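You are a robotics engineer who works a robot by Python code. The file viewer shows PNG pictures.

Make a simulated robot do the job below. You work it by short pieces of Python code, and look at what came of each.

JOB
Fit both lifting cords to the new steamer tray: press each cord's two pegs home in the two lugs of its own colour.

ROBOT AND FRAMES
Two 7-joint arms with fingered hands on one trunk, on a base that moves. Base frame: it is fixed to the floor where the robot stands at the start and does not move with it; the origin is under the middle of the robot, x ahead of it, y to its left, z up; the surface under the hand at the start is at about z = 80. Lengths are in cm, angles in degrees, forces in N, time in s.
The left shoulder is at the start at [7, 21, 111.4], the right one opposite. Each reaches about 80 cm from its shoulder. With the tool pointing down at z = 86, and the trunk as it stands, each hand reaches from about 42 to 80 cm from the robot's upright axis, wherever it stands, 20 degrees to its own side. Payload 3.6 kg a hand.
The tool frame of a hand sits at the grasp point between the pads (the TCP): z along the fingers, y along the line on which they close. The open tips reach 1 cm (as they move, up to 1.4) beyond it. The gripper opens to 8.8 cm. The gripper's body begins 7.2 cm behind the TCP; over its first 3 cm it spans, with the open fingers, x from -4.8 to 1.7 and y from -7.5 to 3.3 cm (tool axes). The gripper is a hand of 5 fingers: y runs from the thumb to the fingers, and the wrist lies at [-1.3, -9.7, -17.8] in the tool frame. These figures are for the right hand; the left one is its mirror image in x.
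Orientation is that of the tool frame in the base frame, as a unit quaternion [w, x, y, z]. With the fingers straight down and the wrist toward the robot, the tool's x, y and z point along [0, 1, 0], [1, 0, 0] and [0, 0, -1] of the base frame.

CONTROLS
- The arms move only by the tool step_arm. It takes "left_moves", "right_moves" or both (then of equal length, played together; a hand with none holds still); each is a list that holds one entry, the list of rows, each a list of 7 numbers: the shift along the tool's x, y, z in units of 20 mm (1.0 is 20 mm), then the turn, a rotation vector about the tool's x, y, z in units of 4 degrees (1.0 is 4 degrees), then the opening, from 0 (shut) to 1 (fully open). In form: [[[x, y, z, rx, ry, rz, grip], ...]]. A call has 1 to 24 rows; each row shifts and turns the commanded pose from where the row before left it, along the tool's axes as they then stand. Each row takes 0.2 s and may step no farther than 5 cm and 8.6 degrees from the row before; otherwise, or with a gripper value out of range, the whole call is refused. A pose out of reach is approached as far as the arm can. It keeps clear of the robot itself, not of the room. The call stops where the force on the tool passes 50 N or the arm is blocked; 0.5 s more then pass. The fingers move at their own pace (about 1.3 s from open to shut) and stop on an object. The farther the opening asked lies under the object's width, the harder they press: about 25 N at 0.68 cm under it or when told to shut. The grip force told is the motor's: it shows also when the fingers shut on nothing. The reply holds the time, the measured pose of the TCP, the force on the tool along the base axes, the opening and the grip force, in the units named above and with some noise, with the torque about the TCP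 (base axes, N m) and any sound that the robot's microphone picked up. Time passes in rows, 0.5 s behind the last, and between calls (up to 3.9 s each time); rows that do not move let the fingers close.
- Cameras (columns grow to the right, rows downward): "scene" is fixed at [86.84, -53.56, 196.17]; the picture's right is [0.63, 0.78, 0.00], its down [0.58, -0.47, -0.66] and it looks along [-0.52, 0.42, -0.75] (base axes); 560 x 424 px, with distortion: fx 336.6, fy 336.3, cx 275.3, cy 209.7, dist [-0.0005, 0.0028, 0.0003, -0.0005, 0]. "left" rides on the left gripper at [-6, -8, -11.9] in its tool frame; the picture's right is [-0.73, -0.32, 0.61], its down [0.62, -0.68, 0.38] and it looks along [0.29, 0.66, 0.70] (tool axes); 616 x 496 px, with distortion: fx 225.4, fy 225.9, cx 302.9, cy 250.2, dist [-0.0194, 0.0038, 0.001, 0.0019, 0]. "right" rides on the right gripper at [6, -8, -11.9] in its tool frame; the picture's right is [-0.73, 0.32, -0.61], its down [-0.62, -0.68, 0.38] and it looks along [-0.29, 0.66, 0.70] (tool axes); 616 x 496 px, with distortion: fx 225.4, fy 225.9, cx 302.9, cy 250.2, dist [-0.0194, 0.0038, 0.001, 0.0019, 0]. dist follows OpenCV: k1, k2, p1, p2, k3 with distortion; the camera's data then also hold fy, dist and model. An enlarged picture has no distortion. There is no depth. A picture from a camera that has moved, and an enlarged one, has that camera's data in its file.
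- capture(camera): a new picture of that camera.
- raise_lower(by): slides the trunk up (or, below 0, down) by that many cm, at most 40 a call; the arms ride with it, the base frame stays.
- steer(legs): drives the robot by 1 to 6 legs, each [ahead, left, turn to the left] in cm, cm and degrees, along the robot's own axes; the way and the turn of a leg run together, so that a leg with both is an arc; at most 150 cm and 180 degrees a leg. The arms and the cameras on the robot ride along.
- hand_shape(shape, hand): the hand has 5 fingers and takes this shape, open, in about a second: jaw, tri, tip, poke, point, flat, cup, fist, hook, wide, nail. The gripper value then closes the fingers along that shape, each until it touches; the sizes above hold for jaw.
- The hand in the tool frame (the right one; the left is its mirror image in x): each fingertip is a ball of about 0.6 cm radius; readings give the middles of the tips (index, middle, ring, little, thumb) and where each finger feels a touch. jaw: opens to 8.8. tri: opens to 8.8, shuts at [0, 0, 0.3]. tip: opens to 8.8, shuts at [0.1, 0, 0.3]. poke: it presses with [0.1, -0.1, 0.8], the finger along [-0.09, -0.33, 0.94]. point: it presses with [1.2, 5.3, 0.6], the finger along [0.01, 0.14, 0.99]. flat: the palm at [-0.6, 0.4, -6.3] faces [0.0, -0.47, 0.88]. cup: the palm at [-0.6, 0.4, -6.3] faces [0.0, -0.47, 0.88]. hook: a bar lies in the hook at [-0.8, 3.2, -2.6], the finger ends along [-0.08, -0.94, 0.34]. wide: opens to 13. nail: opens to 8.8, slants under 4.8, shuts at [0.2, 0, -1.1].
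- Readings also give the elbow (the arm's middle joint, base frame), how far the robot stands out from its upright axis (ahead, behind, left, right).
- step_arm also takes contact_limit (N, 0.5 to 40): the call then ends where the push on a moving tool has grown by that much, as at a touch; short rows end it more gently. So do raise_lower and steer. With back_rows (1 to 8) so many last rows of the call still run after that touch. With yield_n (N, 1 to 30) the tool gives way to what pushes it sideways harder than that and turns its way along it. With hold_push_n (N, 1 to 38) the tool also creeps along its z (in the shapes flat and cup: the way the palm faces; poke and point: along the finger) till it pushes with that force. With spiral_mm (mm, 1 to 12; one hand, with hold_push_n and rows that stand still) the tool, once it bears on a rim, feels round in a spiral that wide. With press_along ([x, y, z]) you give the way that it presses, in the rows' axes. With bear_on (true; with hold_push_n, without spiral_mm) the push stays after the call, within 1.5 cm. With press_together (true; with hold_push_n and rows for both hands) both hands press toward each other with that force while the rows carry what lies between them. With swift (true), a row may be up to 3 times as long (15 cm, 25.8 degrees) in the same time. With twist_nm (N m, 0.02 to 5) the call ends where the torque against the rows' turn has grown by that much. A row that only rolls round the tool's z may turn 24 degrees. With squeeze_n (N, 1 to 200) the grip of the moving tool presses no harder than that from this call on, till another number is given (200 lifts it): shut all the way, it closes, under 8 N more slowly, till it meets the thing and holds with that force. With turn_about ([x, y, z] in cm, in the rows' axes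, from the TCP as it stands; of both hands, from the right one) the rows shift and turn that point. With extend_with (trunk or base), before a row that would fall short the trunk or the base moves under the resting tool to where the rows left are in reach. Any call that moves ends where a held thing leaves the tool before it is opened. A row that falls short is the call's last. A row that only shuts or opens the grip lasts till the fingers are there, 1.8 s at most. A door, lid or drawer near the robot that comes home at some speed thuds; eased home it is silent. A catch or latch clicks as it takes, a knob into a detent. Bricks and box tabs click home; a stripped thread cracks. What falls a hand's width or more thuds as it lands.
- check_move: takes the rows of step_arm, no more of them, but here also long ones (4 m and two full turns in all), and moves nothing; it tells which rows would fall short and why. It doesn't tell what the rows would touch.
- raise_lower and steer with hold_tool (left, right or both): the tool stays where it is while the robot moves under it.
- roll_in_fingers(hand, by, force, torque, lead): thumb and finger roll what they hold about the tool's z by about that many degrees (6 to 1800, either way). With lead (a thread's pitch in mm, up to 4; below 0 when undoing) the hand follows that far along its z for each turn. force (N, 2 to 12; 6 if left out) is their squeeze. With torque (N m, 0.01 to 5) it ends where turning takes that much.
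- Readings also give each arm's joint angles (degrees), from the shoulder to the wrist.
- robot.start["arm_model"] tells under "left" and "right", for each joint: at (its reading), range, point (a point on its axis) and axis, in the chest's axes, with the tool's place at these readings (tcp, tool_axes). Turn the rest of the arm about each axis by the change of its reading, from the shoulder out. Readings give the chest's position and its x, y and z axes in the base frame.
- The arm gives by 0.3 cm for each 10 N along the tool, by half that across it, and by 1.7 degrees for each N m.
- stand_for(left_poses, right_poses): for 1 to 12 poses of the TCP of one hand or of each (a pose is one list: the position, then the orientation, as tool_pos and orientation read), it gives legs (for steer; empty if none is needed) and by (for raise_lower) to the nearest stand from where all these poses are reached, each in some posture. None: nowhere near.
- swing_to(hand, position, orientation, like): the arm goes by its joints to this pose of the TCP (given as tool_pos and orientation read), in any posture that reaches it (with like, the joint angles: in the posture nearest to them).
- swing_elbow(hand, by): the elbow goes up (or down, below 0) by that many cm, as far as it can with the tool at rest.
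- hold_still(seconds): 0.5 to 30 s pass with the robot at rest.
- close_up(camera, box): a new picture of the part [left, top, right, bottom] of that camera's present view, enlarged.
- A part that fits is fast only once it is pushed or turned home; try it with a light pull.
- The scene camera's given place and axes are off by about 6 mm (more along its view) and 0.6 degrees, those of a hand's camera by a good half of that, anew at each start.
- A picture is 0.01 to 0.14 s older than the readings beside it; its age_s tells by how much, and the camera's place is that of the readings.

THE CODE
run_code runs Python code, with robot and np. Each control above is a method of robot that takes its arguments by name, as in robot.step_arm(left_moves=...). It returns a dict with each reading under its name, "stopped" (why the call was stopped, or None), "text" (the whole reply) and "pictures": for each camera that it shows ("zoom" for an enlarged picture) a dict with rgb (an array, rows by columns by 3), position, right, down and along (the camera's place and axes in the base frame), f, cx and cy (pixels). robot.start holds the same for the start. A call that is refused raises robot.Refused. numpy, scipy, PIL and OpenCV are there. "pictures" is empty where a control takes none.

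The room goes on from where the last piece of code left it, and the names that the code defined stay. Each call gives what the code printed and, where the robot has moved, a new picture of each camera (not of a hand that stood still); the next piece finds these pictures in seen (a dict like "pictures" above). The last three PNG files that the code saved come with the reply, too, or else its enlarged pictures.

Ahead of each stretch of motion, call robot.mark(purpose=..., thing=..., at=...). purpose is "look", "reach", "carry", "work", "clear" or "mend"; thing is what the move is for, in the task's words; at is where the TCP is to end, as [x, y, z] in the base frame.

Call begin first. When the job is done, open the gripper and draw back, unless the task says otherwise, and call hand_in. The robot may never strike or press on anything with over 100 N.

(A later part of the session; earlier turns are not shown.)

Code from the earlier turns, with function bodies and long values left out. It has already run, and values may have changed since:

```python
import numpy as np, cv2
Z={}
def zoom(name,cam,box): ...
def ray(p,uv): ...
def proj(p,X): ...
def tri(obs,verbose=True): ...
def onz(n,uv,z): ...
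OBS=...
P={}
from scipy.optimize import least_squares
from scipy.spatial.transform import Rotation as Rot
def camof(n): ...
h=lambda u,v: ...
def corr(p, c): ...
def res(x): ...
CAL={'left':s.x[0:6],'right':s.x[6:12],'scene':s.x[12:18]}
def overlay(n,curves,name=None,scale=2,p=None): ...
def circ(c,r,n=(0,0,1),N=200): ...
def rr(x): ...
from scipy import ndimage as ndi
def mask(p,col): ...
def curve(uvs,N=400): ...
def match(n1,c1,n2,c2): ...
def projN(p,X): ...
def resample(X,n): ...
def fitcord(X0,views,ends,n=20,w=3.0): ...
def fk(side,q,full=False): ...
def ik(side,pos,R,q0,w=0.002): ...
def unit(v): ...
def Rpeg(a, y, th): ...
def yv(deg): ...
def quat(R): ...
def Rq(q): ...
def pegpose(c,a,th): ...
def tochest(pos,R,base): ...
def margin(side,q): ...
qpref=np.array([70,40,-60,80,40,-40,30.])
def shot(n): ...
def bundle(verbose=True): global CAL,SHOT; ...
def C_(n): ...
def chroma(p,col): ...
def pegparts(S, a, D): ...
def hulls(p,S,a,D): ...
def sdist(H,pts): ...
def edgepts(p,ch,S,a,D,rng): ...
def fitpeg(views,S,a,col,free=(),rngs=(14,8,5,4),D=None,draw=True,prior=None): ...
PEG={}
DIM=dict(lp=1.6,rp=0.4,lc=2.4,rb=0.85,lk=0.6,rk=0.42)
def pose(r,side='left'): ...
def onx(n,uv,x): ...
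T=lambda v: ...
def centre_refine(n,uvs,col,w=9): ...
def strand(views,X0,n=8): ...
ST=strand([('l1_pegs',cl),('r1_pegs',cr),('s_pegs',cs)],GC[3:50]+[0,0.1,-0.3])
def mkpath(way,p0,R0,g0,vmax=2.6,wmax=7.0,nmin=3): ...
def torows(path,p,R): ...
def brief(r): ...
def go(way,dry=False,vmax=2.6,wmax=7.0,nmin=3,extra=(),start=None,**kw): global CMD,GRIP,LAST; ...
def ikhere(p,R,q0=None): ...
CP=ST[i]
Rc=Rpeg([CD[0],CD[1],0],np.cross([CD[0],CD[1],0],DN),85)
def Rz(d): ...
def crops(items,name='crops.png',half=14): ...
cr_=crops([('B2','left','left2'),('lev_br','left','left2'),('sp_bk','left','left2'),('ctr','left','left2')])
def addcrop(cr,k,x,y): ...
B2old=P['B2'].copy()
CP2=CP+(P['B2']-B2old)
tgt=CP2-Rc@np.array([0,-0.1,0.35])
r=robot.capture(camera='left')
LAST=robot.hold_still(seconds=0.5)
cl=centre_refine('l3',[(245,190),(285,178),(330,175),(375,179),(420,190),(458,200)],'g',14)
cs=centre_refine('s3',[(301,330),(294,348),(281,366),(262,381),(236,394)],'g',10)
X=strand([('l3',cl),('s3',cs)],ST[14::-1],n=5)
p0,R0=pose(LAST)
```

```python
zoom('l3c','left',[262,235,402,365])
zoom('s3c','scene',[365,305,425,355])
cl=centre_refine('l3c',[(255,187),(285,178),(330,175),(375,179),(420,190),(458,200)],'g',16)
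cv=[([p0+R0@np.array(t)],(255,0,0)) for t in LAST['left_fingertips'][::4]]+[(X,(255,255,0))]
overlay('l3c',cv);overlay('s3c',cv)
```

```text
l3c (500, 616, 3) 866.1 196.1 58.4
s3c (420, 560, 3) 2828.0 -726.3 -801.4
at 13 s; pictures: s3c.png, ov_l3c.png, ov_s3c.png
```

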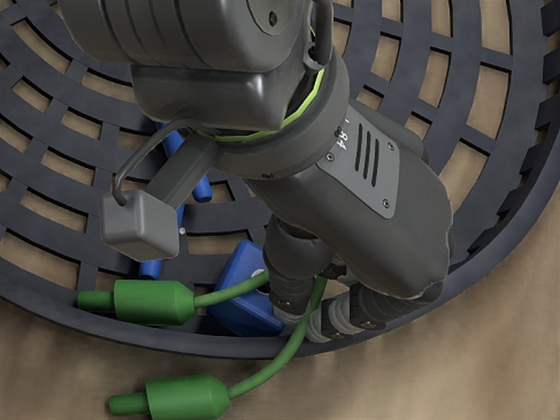

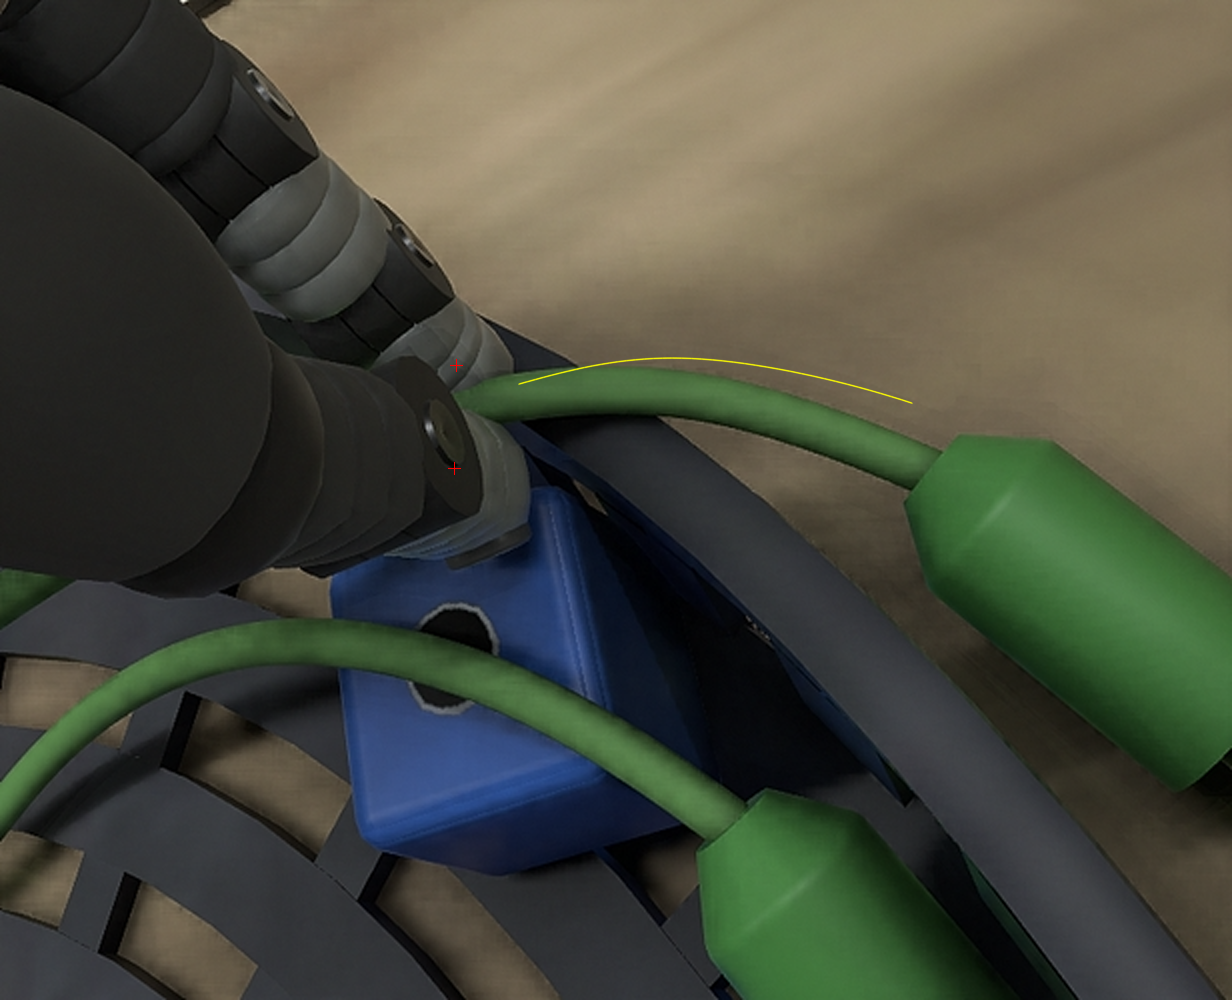

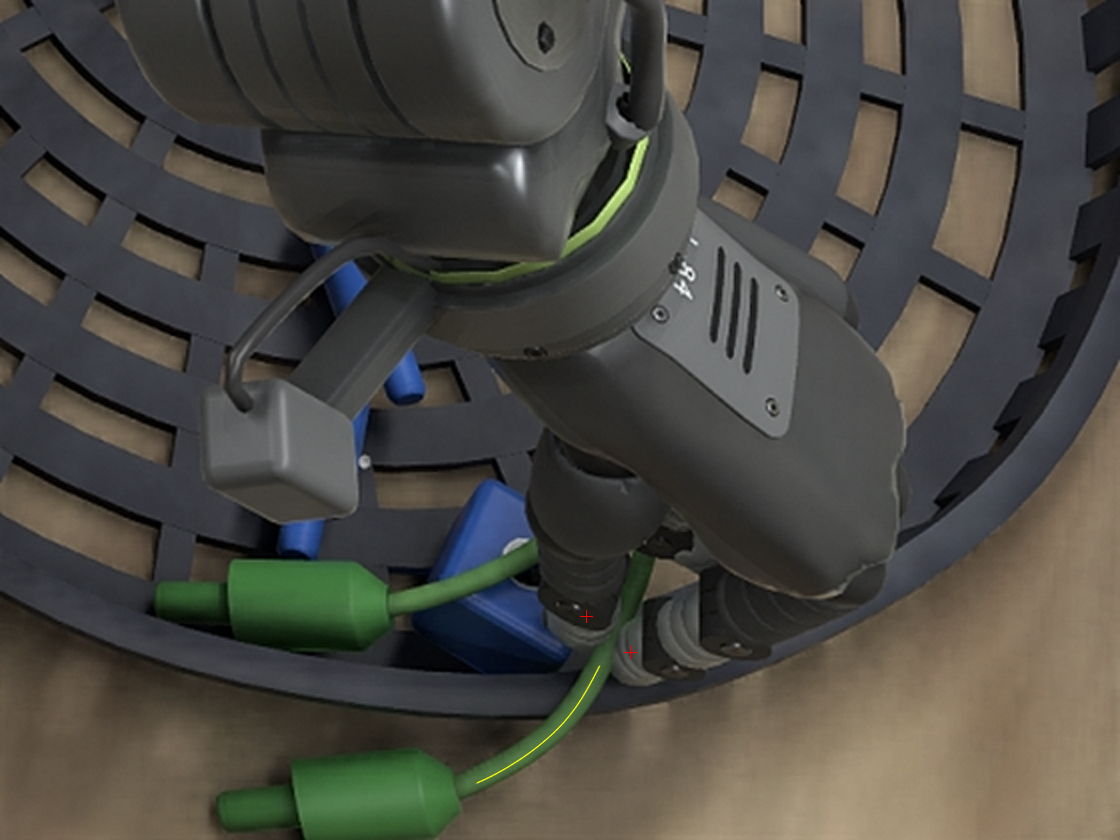

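```python
robot.mark(purpose='carry',thing='green cord',at=[82.6,0.8,87.2])
p0,R0=pose(LAST)
r=go([(p0+[0.1,-0.2,1.6],R0,0.0),(np.array([82.6,0.8,87.2]),Rz(12)@R0,0.0)],vmax=1.2,wmax=4)
zoom('l4','left',[270,235,470,420])
zoom('s4','scene',[345,295,425,375])
zoom('r4','right',[40,150,180,280])
```

```text
stopped: None | t 14.4 | pos [82.49, 0.82, 87.19] | F [0.1, 1.0, -0.2] T [0.03, -0.01, -0.02] | w 0.0 gf 12.6 | q [87.7, 8.1, -112.0, 52.0, 62.4, -68.1, 100.9] | chest z 116.15
    left_fingertips: [[-0.1, 0.3, 0.38], [0.75, -0.19, -4.88], [2.14, -0.26, -5.54], [3.05, -0.52, -5.95], [0.3, -0.6, 0.31]]
    left joints allow a turn about the tool's z of: [60.0, -20.0]
err [-0.11  0.02 -0.01] [ 0.3  0.  -0.2]
l4 (500, 616, 3) 604.0 126.6 41.1
s4 (420, 560, 3) 1766.4 -296.0 -448.1
r4 (500, 616, 3) 846.0 1049.1 387.1
at 14 s; pictures: scene, left, l4.png, s4.png, r4.png
```

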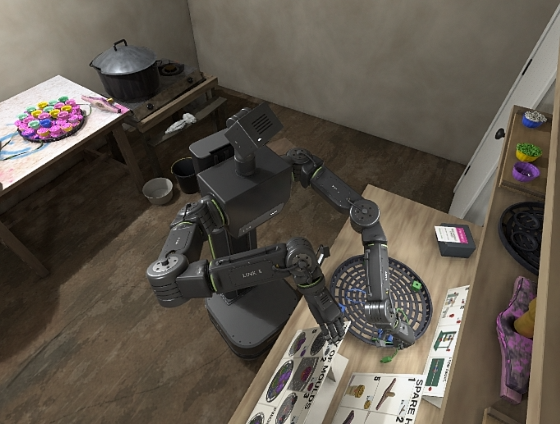

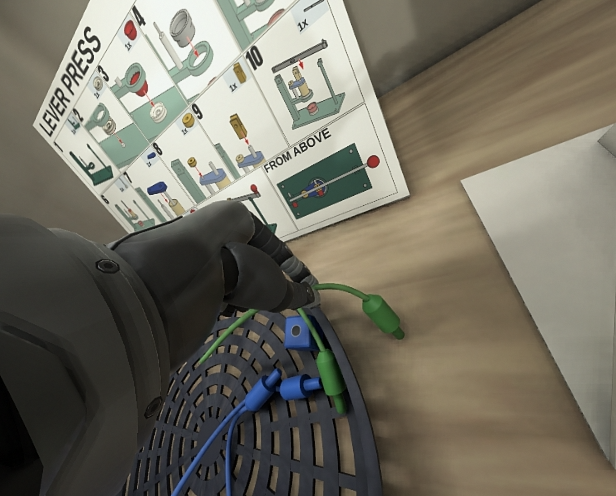

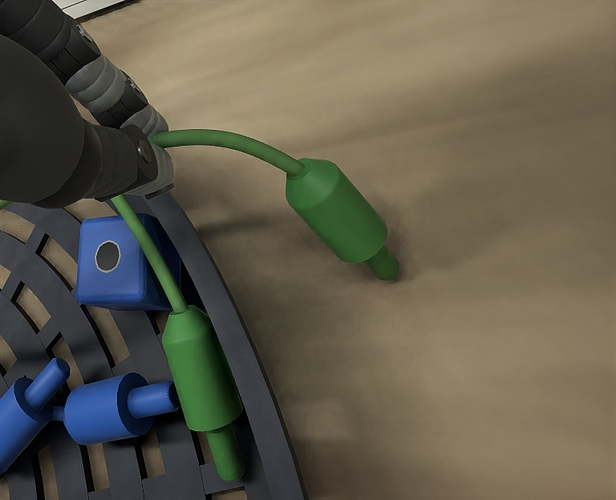

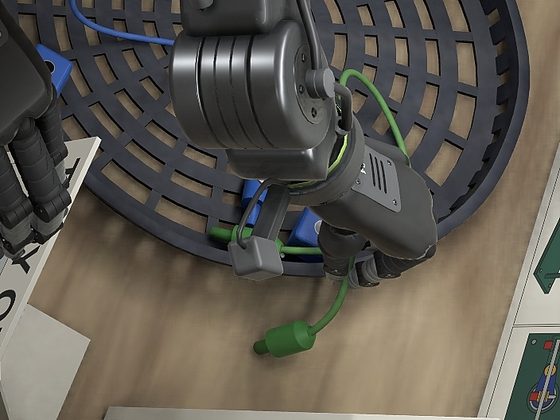

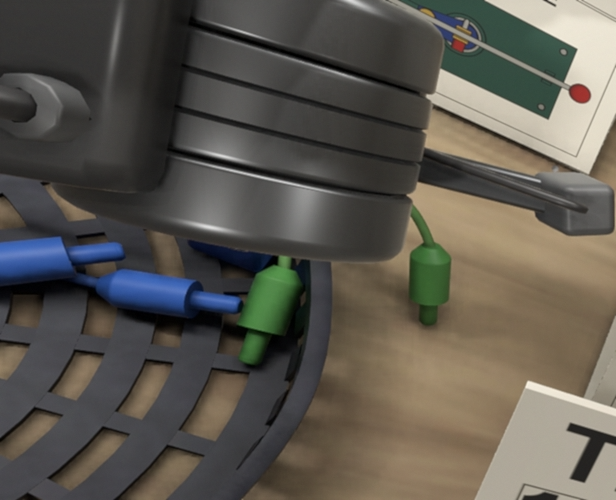

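```python
def findpeg(k,tips,tails,views=None,draw='fit.png',rngs=(14,8,5,4)):
    t,e1=tri([(C_(n),uv) for n,uv in tips]);l,e2=tri([(C_(n),uv) for n,uv in tails]);a=unit(t-l)
    o=fitpeg(views or [n for n,_ in tips],(t+l)/2+0.7*a,a,k[0],draw=draw,rngs=rngs);PEG[k]=o[:2]
    print(k,'hand',t.round(2),l.round(2),e1,e2,'| fit S',o[0].round(2),'a',o[1].round(3),'tip',(o[0]+1.6*o[1]).round(2),'tail',(o[0]-3*o[1]).round(2),o[3:]);return o[:2]
findpeg('gB',[('l4',(390,274)),('s4',(259,349)),('r4',(428,319))],[('l4',(302,168)),('s4',(311,332)),('r4',(430,247))])
findpeg('gA',[('l4',(231,474)),('s4',(211,233)),('r4',(250,360))],[('l4',(182,313)),('r4',(285,268))],draw='fit2.png')
print(tri([(C_('l4'),(107,257)),(C_('s4'),(320,226))]),onz(C_('l4'),(107,257),82.71))
```

```text
gB hand [81.36 -3.66 79.75] [83.04 -1.93 83.3 ] [0.21, 0.09, 0.17] [0.13, 0.06, 0.09] | fit S [81.91 -3.15 80.98] a [-0.355 -0.359 -0.863] tip [81.34 -3.72 79.6 ] tail [82.98 -2.07 83.57] ([76, 72, 48], 0.6236882476929402)
gA hand [74.8  -0.51 80.32] [78.47  1.28 82.15] [0.06, 0.1, 0.14] [0.1, 0.1] | fit S [76.04  0.3  80.54] a [-0.817 -0.393 -0.422] tip [74.74 -0.33 79.87] tail [78.5   1.48 81.81] ([73, 42, 77], 0.5771272532075095)
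(array([79.24781728,  4.03792913, 82.73444926]), [0.06, 0.06]) [79.30321942  4.03336117 82.71      ]
at 14 s; pictures: fit.png, fit2.png
```

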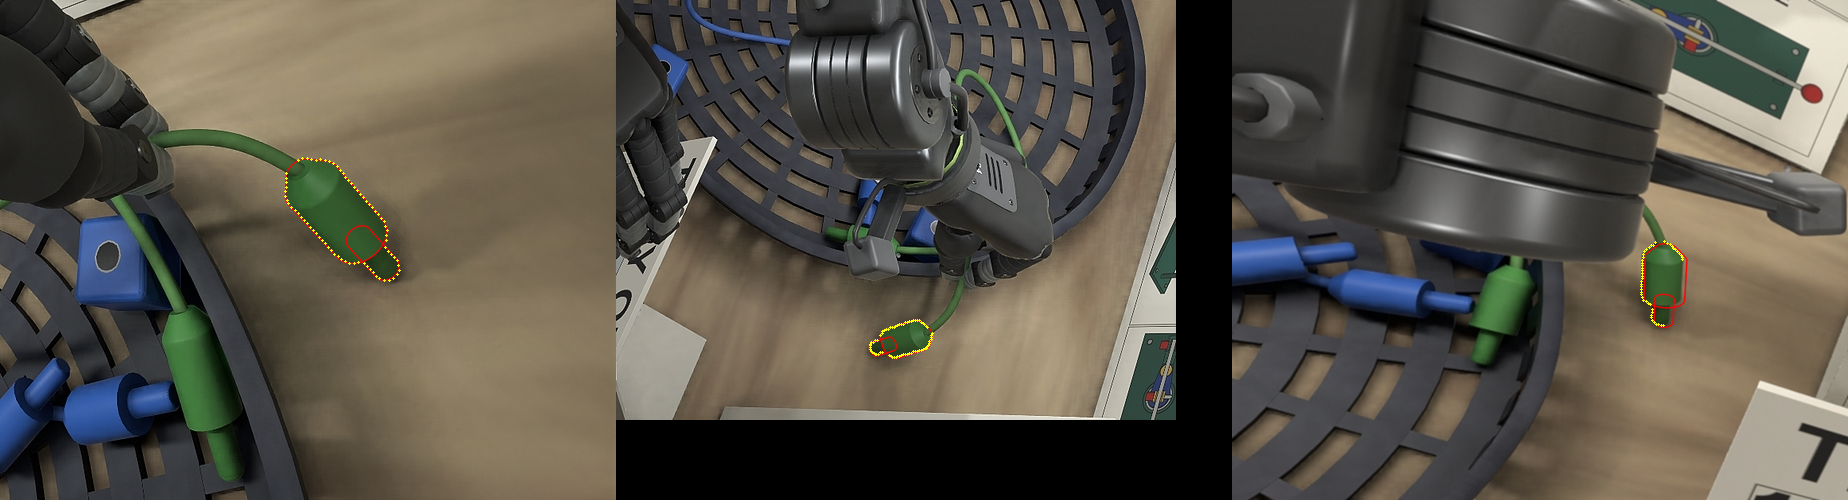

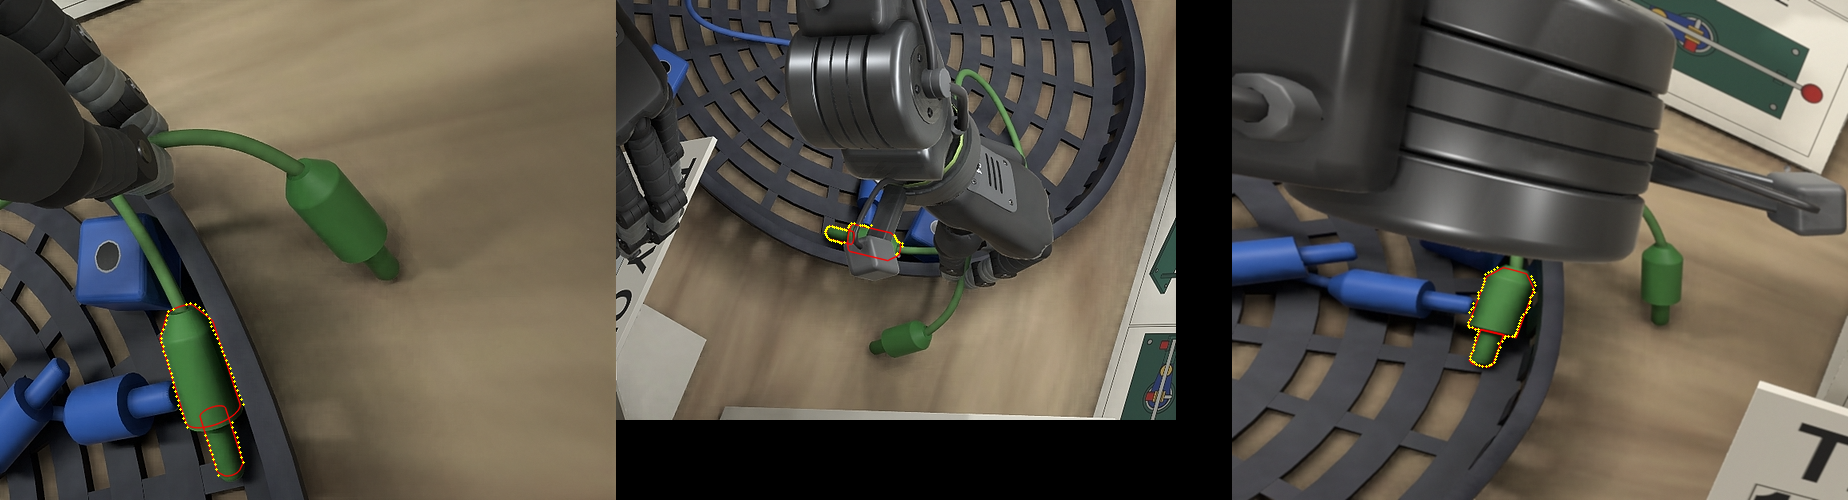

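```python
robot.mark(purpose='carry',thing='green cord',at=[81.8,0.3,84.5])
p0,R0=pose(LAST)
R1=Rz(9)@R0
print(ikhere(np.array([82.8,-2.5,88.0]),R1),ikhere(np.array([81.8,0.3,84.5]),R1))
r=go([(np.array([82.8,-1.6,88.1]),Rz(5)@R0,0.0),(np.array([82.7,-2.8,87.3]),R1,0.0),(np.array([82.2,-1.3,85.8]),R1,0.0),(np.array([81.8,0.2,84.6]),R1,0.0)],vmax=1.0,wmax=4)
zoom('l5','left',[270,215,470,400])
zoom('s5','scene',[345,295,425,375])
zoom('r5','right',[40,150,180,280])
```

```text
(array([  85.,   -4., -110.,   34.,   65.,  -73.,  101.]), np.float64(0.0), np.float64(8.0)) (array([  83.,    2., -112.,   42.,   63.,  -71.,  106.]), np.float64(0.0), np.float64(10.0))
stopped: None | t 17.7 | pos [81.79, 0.07, 84.69] | F [0.4, 0.3, 0.3] T [-0.02, -0.02, 0.0] | w 0.0 gf 12.0 | q [83.4, 3.3, -110.7, 44.6, 61.1, -71.8, 107.1] | chest z 116.15
    left_fingertips: [[-0.1, 0.3, 0.38], [0.75, -0.19, -4.88], [2.14, -0.26, -5.54], [3.05, -0.52, -5.95], [0.3, -0.6, 0.31]]
    left joints allow a turn about the tool's z of: [70.0, -10.0]
err [-0.01 -0.13  0.09] [-0.3 -0.2  0. ]
l5 (500, 616, 3) 604.9 126.4 95.3
s5 (420, 560, 3) 1766.4 -296.0 -448.1
r5 (500, 616, 3) 846.0 1049.1 387.1
at 18 s; pictures: scene, left, l5.png, s5.png, r5.png
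```

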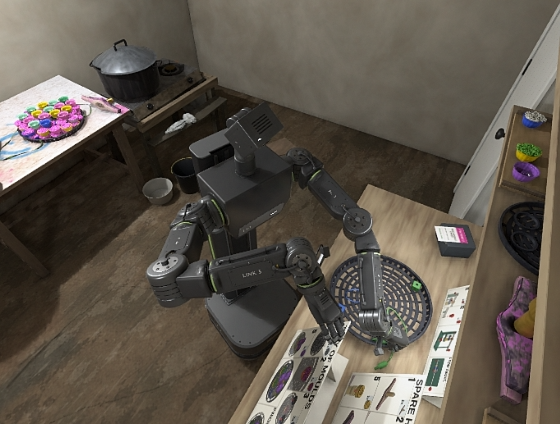

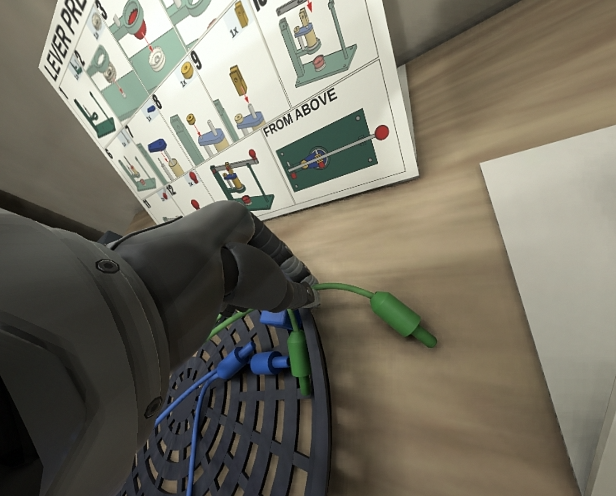

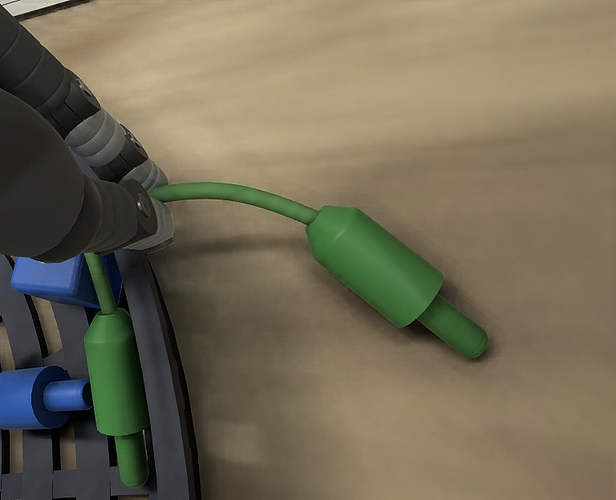

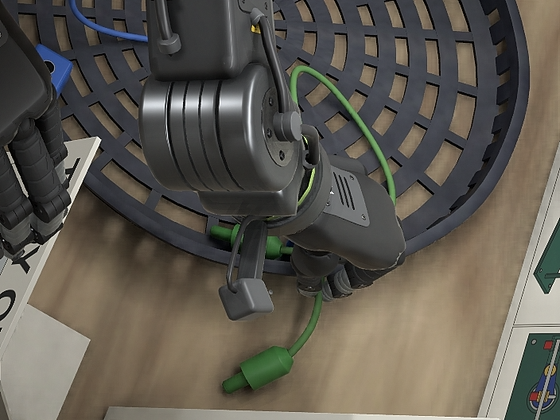

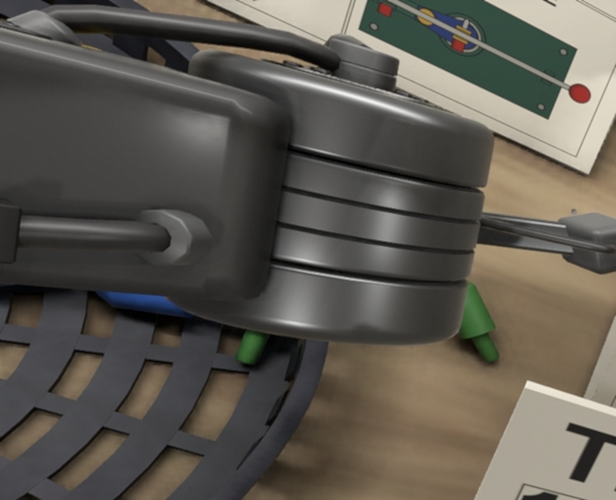

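```python
Z['left5']=seen['left']
findpeg('gB',[('l5',(479,346)),('s5',(225,387)),('r5',(493,357))],[('l5',(315,218)),('s5',(288,356))],views=['l5','s5'])
o=fitpeg(['l5','s5'],*PEG['gB'],'g',free=tuple(DIM),draw=False,rngs=(5,4));print(o)
S,a=PEG['gB'];c=S-1.3*a
print(c,np.hypot(c[0]-66.5,c[1]-12.9))
for dz in(0,-0.3):
    pg,Rg=pegpose(c,[a[0],a[1],a[2]],50);print(Rg.round(2),ikhere(pg,Rg,qpref))
```

```text
gB hand [81.61 -7.21 80.09] [82.95 -3.64 82.18] [0.2, 0.01, 0.2] [0.0, 0.0] | fit S [82.07 -6.1  80.91] a [-0.282 -0.821 -0.497] tip [81.62 -7.41 80.12] tail [82.92 -3.63 82.4 ] ([81, 84], 0.6851567124469344)
(array([82.05277339, -6.1725394 , 81.10374609]), array([-0.29556748, -0.83275266, -0.46814834]), {'lp': np.float64(1.535381685445102), 'rp': np.float64(0.38033455248830594), 'lc': np.float64(2.3504344299500075), 'rb': np.float64(0.810778556430454), 'lk': np.float64(0.5791671212083525), 'rk': np.float64(0.39345010961738885)}, [86, 84], 0.10210402617480963)
[82.43917733 -5.02923601 81.55892319] 23.98989116273507
[[ 0.32  0.95 -0.06]
 [ 0.93 -0.33 -0.17]
 [-0.18  0.   -0.98]] (array([ 63.,   9., -60.,  41.,  59., -46.,   9.]), np.float64(0.0), np.float64(32.0))
[[ 0.32  0.95 -0.06]
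 [ 0.93 -0.33 -0.17]
 [-0.18  0.   -0.98]] (array([ 63.,   9., -60.,  41.,  59., -46.,   9.]), np.float64(0.0), np.float64(32.0))
at 18 s; pictures: fit.png
```

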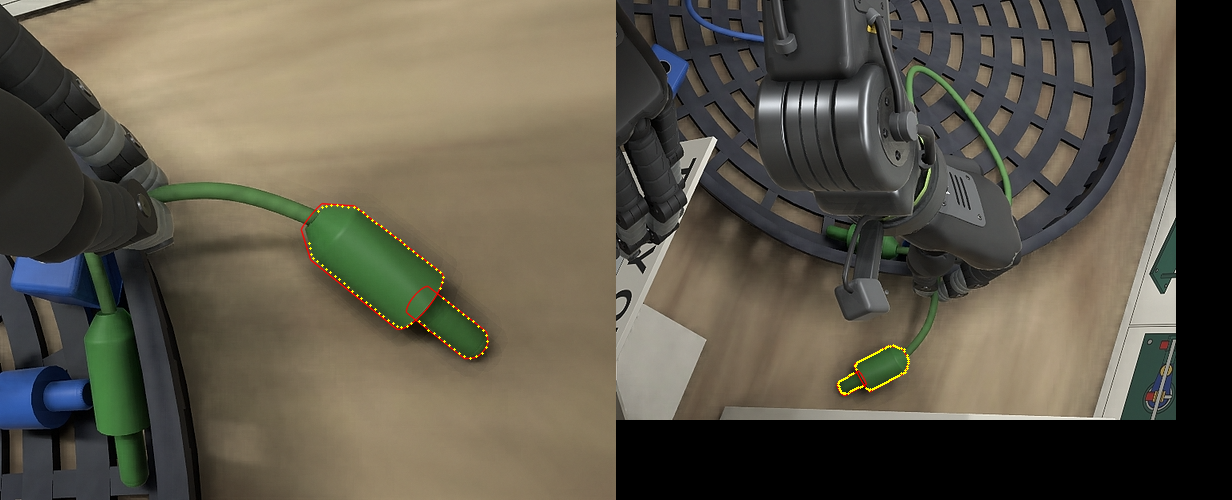

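```python
DIM=dict(lp=1.535,rp=0.38,lc=2.35,rb=0.81,lk=0.58,rk=0.39)
ah=unit([a[0],a[1],0]);aexp=unit(ah+[0,0,-0.2]);cexp=np.array([82.55,-4.8,81.0])
pg,Rg=pegpose(cexp,aexp,50)
pre=pg+np.array([0,0,4.2])-ah*1.2
print(ikhere(pg,Rg,qpref))
robot.mark(purpose='reach',thing='green peg',at=pg.round(1).tolist())
p0,R0=pose(LAST)
LAST=robot.step_arm(left_moves=[[[0,0,0,0,0,0,0.3]]]);GRIP=0.3;brief(LAST)
Rm=Rot.from_rotvec(0.12*Rot.from_matrix(Rg@R0.T).as_rotvec()).as_matrix()@R0
r=go([(p0+[0.2,-0.3,1.5],Rm,0.36),(pre,Rg,0.36)],start=CMD)
Z['left6']=seen['left']
zoom('l6','left',[250,215,450,400])
zoom('s6','scene',[345,295,425,375])
zoom('r6','right',[60,170,180,280])
```

```text
(array([ 65.,   0., -35.,  14.,  74., -48., -22.]), np.float64(0.06), np.float64(12.0))
stopped: None | t 19.0 | pos [81.8, 0.12, 84.7] | F [0.5, 0.4, -0.5] T [0.0, -0.01, -0.02] | w 2.71 gf 0.0 | q [83.4, 3.4, -110.7, 44.6, 61.1, -71.8, 107.1] | chest z 116.15
    left_mean force: [0.06, -0.01, 0.13]
    left_fingertips: [[0.04, 1.9, 0.34], [0.77, -0.28, -3.97], [2.12, -0.58, -4.65], [3.01, -0.71, -5.27], [0.04, -2.02, 0.33]]
    left joints allow a turn about the tool's z of: [70.0, -10.0]
stopped: None | t 22.4 | pos [82.99, -3.7, 85.09] | F [0.0, 0.5, 0.5] T [0.02, 0.0, 0.02] | w 3.01 gf 0.1 | q [71.1, 13.5, -79.1, 33.4, 108.7, -42.1, -7.7] | chest z 116.37
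    left_fingertips: [[0.03, 2.14, 0.3], [0.81, -0.32, -3.97], [1.96, -0.62, -4.66], [2.95, -0.59, -5.19], [-0.02, -2.14, 0.27]]
    left joints allow a turn about the tool's z of: [0.0, -60.0]
err [ 0.05 -0.03 -0.11] [-0.1 -0.   0. ]
l6 (500, 616, 3) 605.7 180.8 95.2
s6 (420, 560, 3) 1766.4 -296.0 -448.1
r6 (500, 616, 3) 1003.2 1139.2 366.5
at 22 s; pictures: scene, left, l6.png, s6.png, r6.png
```

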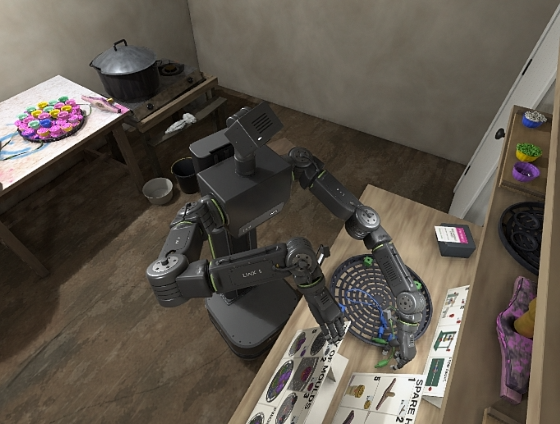

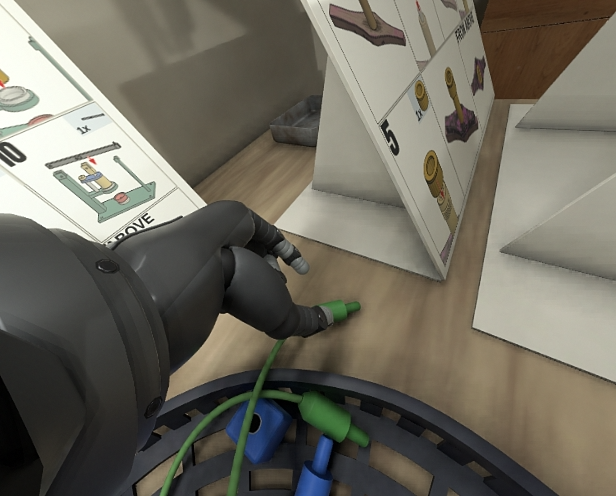

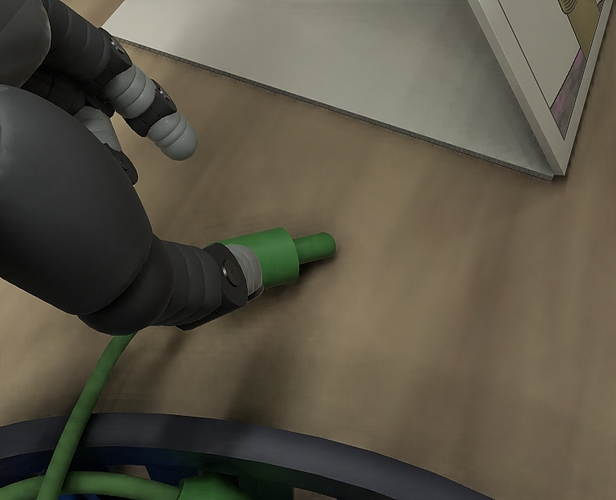

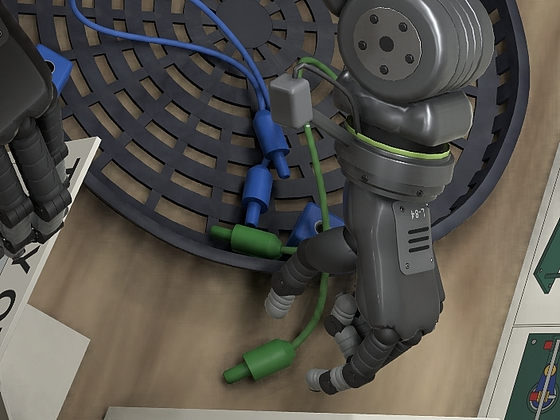

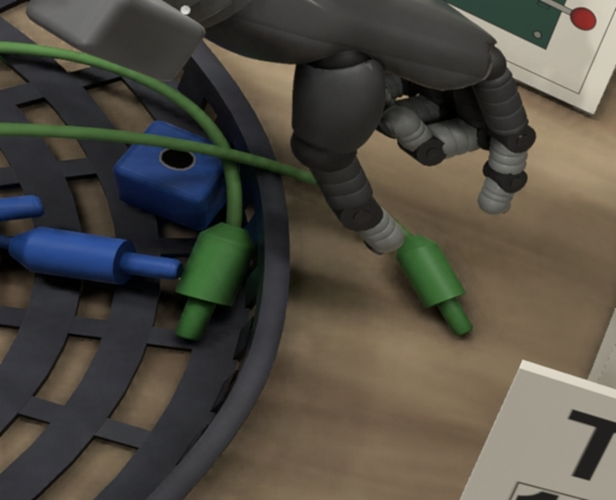

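```python
findpeg('gB',[('l6',(332,243)),('s6',(225,378)),('r6',(464,330))],[('s6',(293,346)),('r6',(408,239))],views=['l6','s6','r6'],draw=False)
zoom('l6b','left',[220,370,400,496])
cr6=crops([('sp_fr','left','left6'),('tm_bk','left','left6'),('sp_bk','left','left6')])
def frame(a):
    a=unit(a);u=unit(np.cross(a,[0.3,0.2,1]));return np.array([u,np.cross(a,u),a]).T
def edge3(p,ch,S,a,D,rng):
    parts=pegparts(S,a,D);H=hulls(p,S,a,D);out=[]
    for i,X in enumerate(parts):
        uv=projN(p,X);idx=cv2.convexHull(uv.astype(np.float32),returnPoints=False)[:,0];idx=np.r_[idx,idx[0]]
        U=uv[idx];W=X[idx];L=np.r_[0,np.cumsum(np.linalg.norm(np.diff(U,axis=0),axis=1))]
        ss=np.linspace(0,L[-1],(60 if i else 30),endpoint=False)
        X3=np.array([np.interp(ss,L,W[:,k]) for k in range(3)]).T;c=projN(p,X3)
        j=np.clip(np.searchsorted(L,ss,side='right')-1,0,len(L)-2);t=U[j+1]-U[j];n=np.c_[t[:,1],-t[:,0]];n/=np.linalg.norm(n,axis=1,keepdims=True)+1e-9
        if ((c.mean(0)-c)*n).sum(1).mean()>0: n=-n
        keep=sdist([H[1-i]],c)>2;s=np.arange(-rng,rng+.01,0.25)
        for q,m,x3 in zip(c[keep],n[keep],X3[keep]):
            Lq=q+s[:,None]*m
            if Lq.min()<1 or Lq[:,0].max()>ch.shape[1]-2 or Lq[:,1].max()>ch.shape[0]-2: continue
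            v=ndi.map_coordinates(ch,[Lq[:,1],Lq[:,0]],order=1);g=-ndi.gaussian_filter1d(v,2,order=1,mode='nearest');k=g.argmax()
            if 3<k<len(s)-4 and v[max(k-16,0):k].max()-v[k:k+17].min()>0.1: out.append(np.r_[x3,Lq[k],m])
    return np.array(out).reshape(-1,7)
SETS=[('g',np.array([76.52,-0.66,81.2]),unit([-0.64,-0.63,-0.44]),['l1_pegs','r1_pegs','s_pegs','l_pegs','r_pegs','l2_pegs']),
('b',np.array([75.82,2.14,81.5]),unit([0.4,-0.9,0.2]),['l1_pegs','r1_pegs','s_pegs','l_pegs','r_pegs','l2_pegs']),
('b',np.array([74.81,6.22,81.5]),unit([0.85,-0.52,0.04]),['l1_pegs','s_pegs','l_pegs','r_pegs','l2_pegs']),
('g',np.array([79.7,-2.35,80.8]),unit([-0.61,-0.71,-0.36]),['r1_pegs','s_pegs','l2_pegs']),
('g',np.array([81.91,-3.15,81.2]),unit([-0.355,-0.359,-0.863]),['l4','s4','r4']),
('g',np.array([82.05,-6.17,81.1]),unit([-0.296,-0.833,-0.468]),['l5','s5']),
('g',*PEG['gB'],['l6','s6','r6'])]
SETS=[(c,*fitpeg(v,S,a,c,draw=False,rngs=(14,8,5))[:2],v) for c,S,a,v in SETS]
for s_ in SETS: print(s_[1].round(2),s_[2].round(2))
```

```text
gB hand [81.21 -6.76 80.29] [82.73 -2.44 81.06] [0.11, 0.12, 0.21] [0.01, 0.01] | fit S [81.76 -5.19 80.21] a [-0.331 -0.893 -0.304] tip [81.24 -6.62 79.73] tail [82.76 -2.51 81.13] ([3, 86, 84], 0.5251305099931742)
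l6b (500, 616, 3) 758.0 286.1 -371.2
sp_fr l6_sp_fr -503 -873 [-453.3 -823.3]
tm_bk l6_tm_bk 127 -573 [ 177.7 -523.5]
sp_bk l6_sp_bk -985 598 [-935.4  648.8]
[76.48 -0.58 81.12] [-0.64 -0.63 -0.44]
[75.74  2.14 81.47] [ 0.38 -0.9   0.19]
[74.71  6.2  81.52] [ 0.84 -0.54  0.05]
[79.6  -2.35 80.74] [-0.61 -0.71 -0.36]
[81.92 -3.   80.83] [-0.39 -0.38 -0.84]
[82.05 -6.18 81.1 ] [-0.3  -0.83 -0.46]
[81.77 -5.18 80.22] [-0.33 -0.89 -0.3 ]
at 22 s; pictures: l6b.png, crops.png
```

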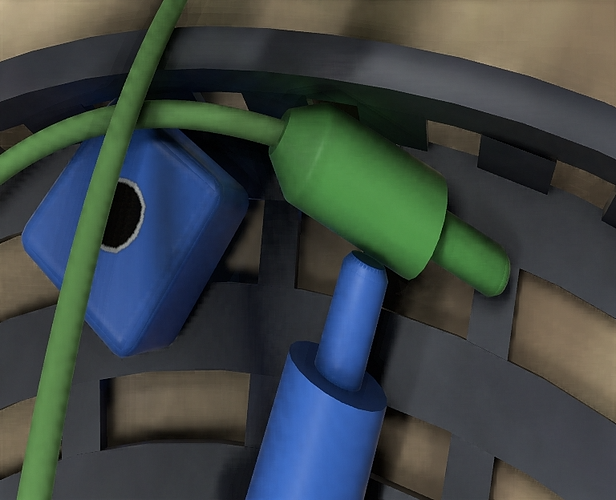

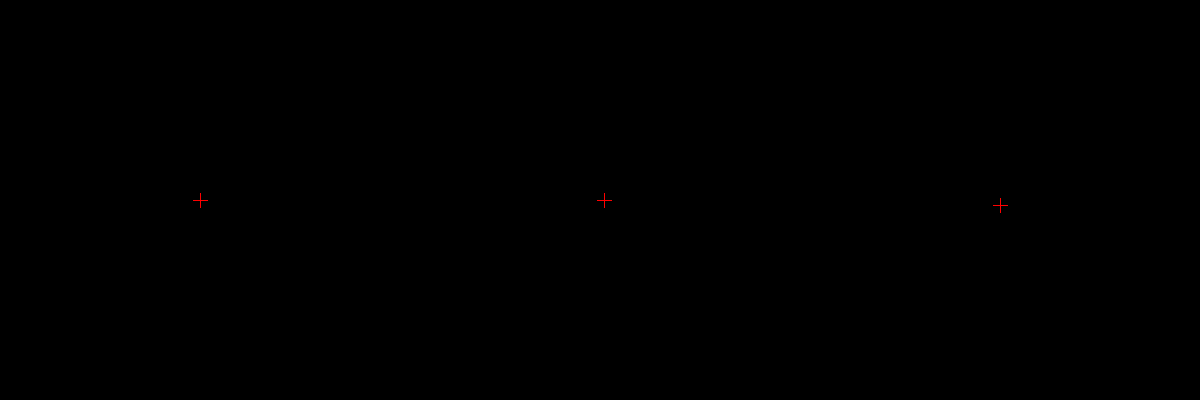

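```python
Z['left6']=robot.capture(camera='left')['pictures']['left']
cr6=crops([('sp_fr','left','left6'),('tm_bk','left','left6'),('sp_bk','left','left6')])
Z['right6']=robot.capture(camera='right')['pictures']['right'];Z['scene6']=robot.capture(camera='scene')['pictures']['scene']
cr6r=crops([('lev_br','right','right6'),('tm_top','right','right6'),('tm_fr','right','right6')],'crops2.png')
cr6s=crops([('sp_fr','scene','scene6'),('tm_bk','scene','scene6'),('tm_top','scene','scene6'),('lev_br','scene','scene6')],'crops3.png')
```

```text
sp_fr l6_sp_fr 257 200 [307.9 250.4]
tm_bk l6_tm_bk 260 202 [310.  252.8]
sp_bk l6_sp_bk 262 202 [312.8 252.6]
lev_br r6_lev_br 265 202 [315.6 252.7]
tm_top r6_tm_top 262 204 [312.2 254.9]
tm_fr r6_tm_fr 261 200 [311.1 250.4]
sp_fr s6_sp_fr 233 160 [283.3 210.7]
tm_bk s6_tm_bk 233 162 [283.4 212.9]
tm_top s6_tm_top 233 161 [283.5 211.1]
lev_br s6_lev_br 230 217 [280.4 267.8]
at 22 s; pictures: crops.png, crops2.png, crops3.png
```

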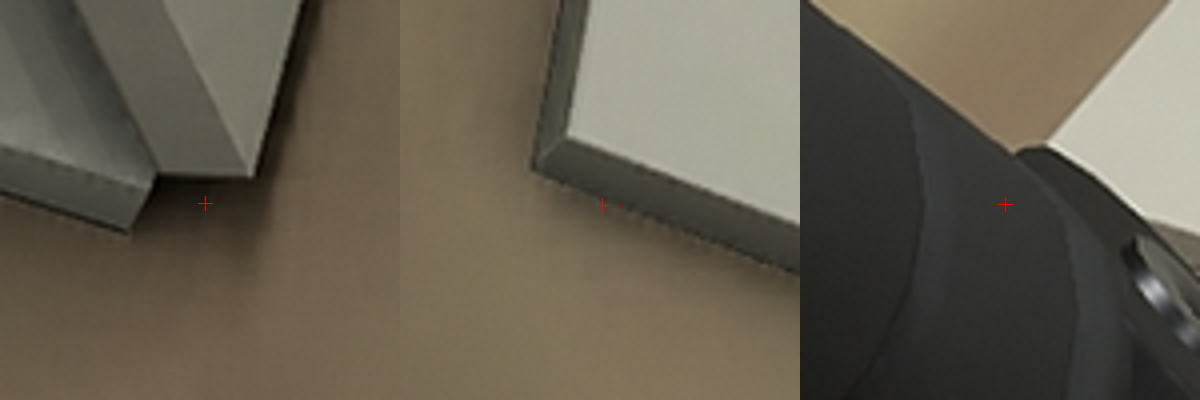

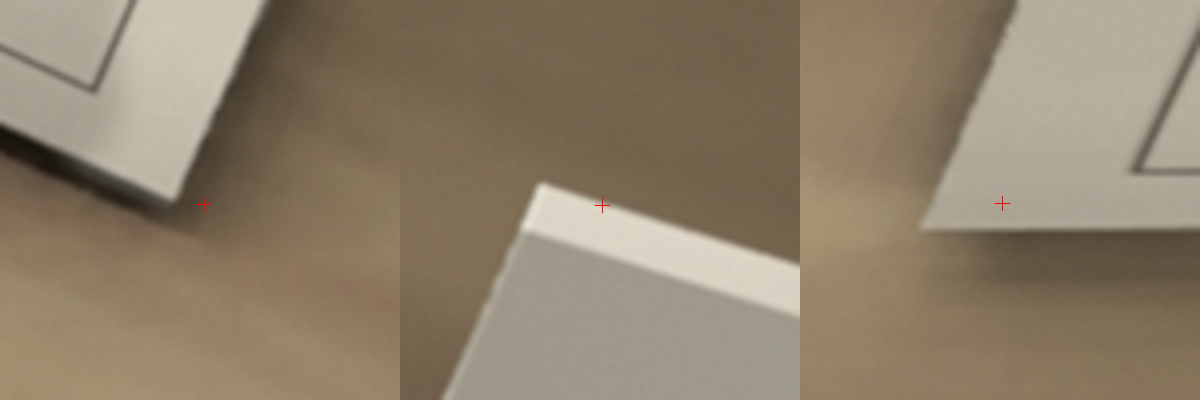

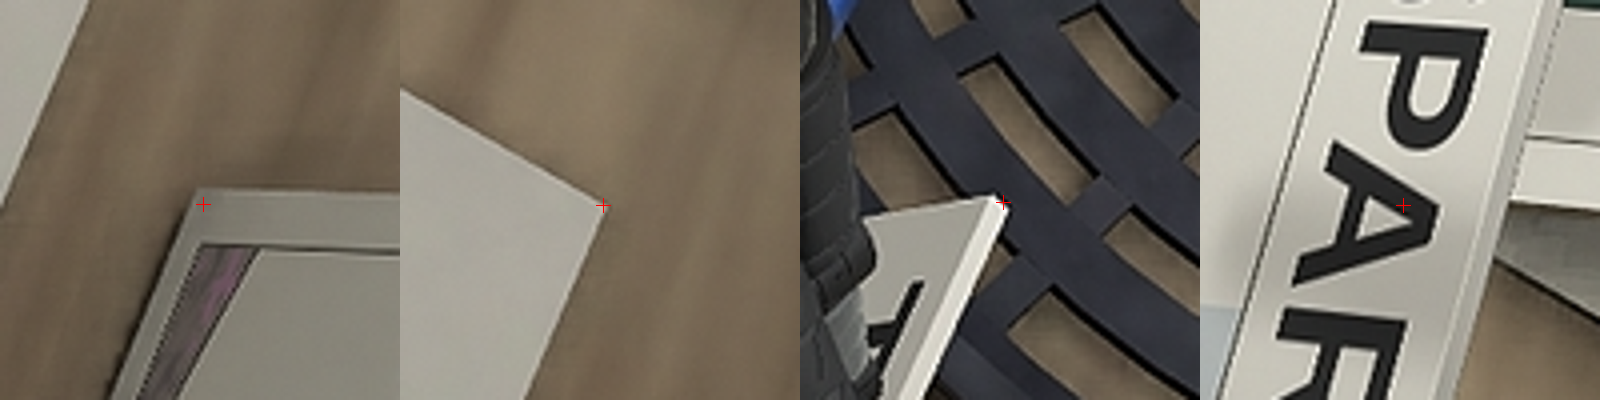

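```python
OBS['lev_br']=[o for o in OBS['lev_br'] if o[0]!='scene0']
OBS['sp_fr']=[o for o in OBS['sp_fr'] if o[0]!='scene0']
OBS['tm_bk']=[o for o in OBS['tm_bk'] if o[0]!='s_card']
OBS['tm_top']=[o for o in OBS['tm_top'] if o[0] not in('s_card','right1')]
OBS.pop('lev_bl')
addcrop(cr6,'sp_fr',253,176);addcrop(cr6,'tm_bk',570,139)
addcrop(cr6r,'lev_br',175,201);addcrop(cr6r,'tm_top',542,184);addcrop(cr6r,'tm_fr',922,228)
addcrop(cr6s,'sp_fr',198,189);addcrop(cr6s,'tm_bk',605,207);addcrop(cr6s,'tm_top',1010,207)
OBS['B2n']=[('l4',(107,257)),('r6',(178,158)),('l6b',(121,215))];P['B2n']=np.array([79.3,4.0,82.8])
def shot(n): return (camof(n),)+tuple(np.round(Z[n]['position'],2))
SHOT={}
SETS[-1]=('g',SETS[-1][1]+[0,0,0.4],SETS[-1][2],SETS[-1][3])
SETS.append(('g',np.array([76.1,0.2,81.0]),unit([-0.817,-0.393,-0.422]),['l6b','r6','s6']))
SETS[-1]=('g',*fitpeg(SETS[-1][3],*SETS[-1][1:3],'g',draw=False,rngs=(20,14,8))[:2],SETS[-1][3])
def bundle2(rngs=(12,6,4)):
    global CAL,SHOT,SETS,BIAS
    for rng in rngs:
        keys=list(OBS);names={n for k in keys for n,_ in OBS[k]}|{n for s in SETS for n in s[3]}
        shots=sorted({shot(n) for n in names if camof(n)!='scene'})
        E=[]
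        for i,(c,S,a,vs) in enumerate(SETS):
            F=frame(a)
            for n in vs:
                p=C_(n);e=edge3(p,chroma(p,c),S,a,DIM,rng)
                if len(e)>8: E.append((i,n,(e[:,:3]-S)@F,e[:,3:5],e[:,5:7],c))
        o=18+3*len(keys);o2=o+6*len(shots);o3=o2+5*len(SETS);Fs=[frame(s[2]) for s in SETS]
        cams=['left','right','scene']
        def res(x):
            C={'left':x[0:6],'right':x[6:12],'scene':x[12:18]};r=[];cache={}
            for n in names:
                c=C[camof(n)].copy()
                if camof(n)!='scene': j=shots.index(shot(n));c=c+x[o+6*j:o+6*j+6]
                cache[n]=corr(Z[n],c)
            for i,k in enumerate(keys):
                X=x[18+3*i:21+3*i]
                for n,uv in OBS[k]: r.append((proj(cache[n],X)-np.array(uv))/(0.7 if 'dist' in Z[n] else 1.2))
            for i,n,Xl,e,m,c in E:
                y=x[o2+5*i:o2+5*i+5];F=Fs[i]@Rot.from_rotvec([y[3],y[4],0]).as_matrix()
                r.append((((projN(cache[n],y[:3]+(1+x[o3+6])*Xl@F.T)-e)*m).sum(1)+x[o3+cams.index(camof(n))*2+(c=='b')])/1.5)
            for c,sp,sr in(('left',.25,.25),('right',.25,.25),('scene',.5,.45)): r+=[C[c][:3]/sp,np.degrees(C[c][3:])/sr]
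            sh=x[o:o2].reshape(-1,6);r+=[(sh[:,:3]/0.04).ravel(),(np.degrees(sh[:,3:])/0.1).ravel(),x[o3:o3+6]/1.5,[x[o3+6]/0.03]]
            g=lambda k:x[18+3*keys.index(k):21+3*keys.index(k)]
            r.append([(g(k)[2]-g('B1')[2])/0.03 for k in keys if k[0] in'BG' and k!='B1'])
            r.append([(g('sp_bk')[2]-g('tm_bk')[2])/0.05])
            return np.concatenate(r)
        x0=np.concatenate([CAL['left'],CAL['right'],CAL['scene']]+[P[k] for k in keys]+[SHOT.get(s,np.zeros(6)) for s in shots]+[np.r_[s[1],0,0] for s in SETS]+[np.zeros(7)])
        s=least_squares(res,x0,loss='soft_l1',x_scale='jac',max_nfev=25)
        CAL={'left':s.x[0:6],'right':s.x[6:12],'scene':s.x[12:18]}
        SHOT={sh:s.x[o+6*j:o+6*j+6] for j,sh in enumerate(shots)}
        for i,k in enumerate(keys): P[k]=s.x[18+3*i:21+3*i]
        SETS=[(c,s.x[o2+5*i:o2+5*i+3],(Fs[i]@Rot.from_rotvec([s.x[o2+5*i+3],s.x[o2+5*i+4],0]).as_matrix())[:,2],vs) for i,(c,S,a,vs) in enumerate(SETS)]
        BIAS=s.x[o3:]
    J=s.jac;sd=np.sqrt(np.diag(np.linalg.pinv(J.T@J)))
    for i,c in enumerate(CAL): print(c,CAL[c][:3].round(2),np.degrees(CAL[c][3:]).round(2),'sd',sd[6*i:6*i+3].round(2))
    print({k:P[k].round(2).tolist() for k in keys});print('bias',BIAS.round(3),'n edges',[(i,n,len(e)) for i,n,_,e,_,_ in E if i>=len(SETS)-3])
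    for k,v in SHOT.items(): print(k[0],np.round(k[1:],1),v[:3].round(2),np.degrees(v[3:]).round(2))
    for s_ in SETS: print(s_[0],s_[1].round(2),s_[2].round(2),'tip',(s_[1]+1.53*s_[2]).round(2))
import time;t0=time.time();bundle2();print(time.time()-t0)
```

```text
left [ 0.03  0.19 -0.58] [-0.25 -0.2   0.05] sd [0.11 0.18 0.13]
right [ 0.43 -0.25  0.23] [-0.17  0.1  -0.24] sd [0.21 0.19 0.13]
scene [ 0.02  0.01 -0.41] [-0.28  0.18 -0.14] sd [0.33 0.37 0.33]
{'B1': [61.16, -2.0, 82.99], 'B2': [79.96, 3.65, 83.0], 'G1': [54.07, 21.32, 82.99], 'G2': [72.87, 27.02, 82.99], 'ctr': [66.82, 12.39, 80.7], 'lev_br': [94.89, -3.01, 80.43], 'sp_bk': [96.04, -7.09, 80.19], 'sp_fr': [77.99, -13.8, 80.51], 'tm_bk': [74.53, -11.72, 80.2], 'tm_fr': [56.62, -18.4, 80.62], 'tm_top': [70.79, -13.11, 106.2], 'B2n': [79.44, 3.89, 83.0]}
bias [0.298 1.094 0.26  1.415 0.174 1.269 0.022] n edges [(5, 'l5', 74), (5, 's5', 73), (6, 'l6', 48), (6, 's6', 75), (6, 'r6', 76), (7, 'l6b', 57), (7, 'r6', 68), (7, 's6', 70)]
left [ 41.9  16.9 112.1] [ 0.   -0.    0.01] [ 0.    0.03 -0.03]
left [ 54.8   7.1 117. ] [ 0.    0.   -0.01] [ 0.01  0.02 -0.04]
left [75.7 -0.6 98.5] [-0.    0.02  0.  ] [-0.09 -0.01  0.03]
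left [ 77.1  -4.7 100.1] [ 0.02 -0.01 -0.06] [-0.01 -0.01  0.05]
left [80.  -8.2 99.6] [ 0.02 -0.    0.02] [ 0.02  0.01 -0.02]
left [80.8 -9.2 97. ] [-0.05 -0.    0.01] [ 0.01 -0.07  0.02]
right [ 47.4  -6.3 124.3] [-0.01 -0.01  0.02] [-0.    0.02 -0.02]
right [ 60.4 -16.2 129.1] [ 0.01  0.01 -0.01] [-0.03  0.01 -0.02]
right [ 60.4 -16.2 129.2] [0.02 0.01 0.01] [ 0.06  0.08 -0.05]
right [ 60.4 -16.2 129.2] [-0.01 -0.01 -0.01] [-0.05 -0.16  0.08]
g [76.54 -0.77 81.36] [-0.64 -0.63 -0.44] tip [75.56 -1.72 80.68]
b [75.87  2.   81.68] [ 0.39 -0.9   0.22] tip [76.46  0.63 82.02]
b [74.84  6.07 81.7 ] [ 0.85 -0.52  0.04] tip [76.14  5.27 81.77]
g [79.74 -2.44 80.8 ] [-0.6  -0.7  -0.37] tip [78.82 -3.52 80.23]
g [82.06 -3.25 81.27] [-0.36 -0.36 -0.86] tip [81.52 -3.8  79.95]
g [82.23 -6.06 80.92] [-0.29 -0.83 -0.47] tip [81.78 -7.33 80.19]
g [81.94 -5.5  80.78] [-0.33 -0.9  -0.3 ] tip [81.43 -6.87 80.33]
g [ 7.621e+01 -7.000e-02  8.132e+01] [-0.82 -0.36 -0.45] tip [74.96 -0.62 80.63]
12.446080684661865
at 22 s; pictures: none, as the robot has not moved
```

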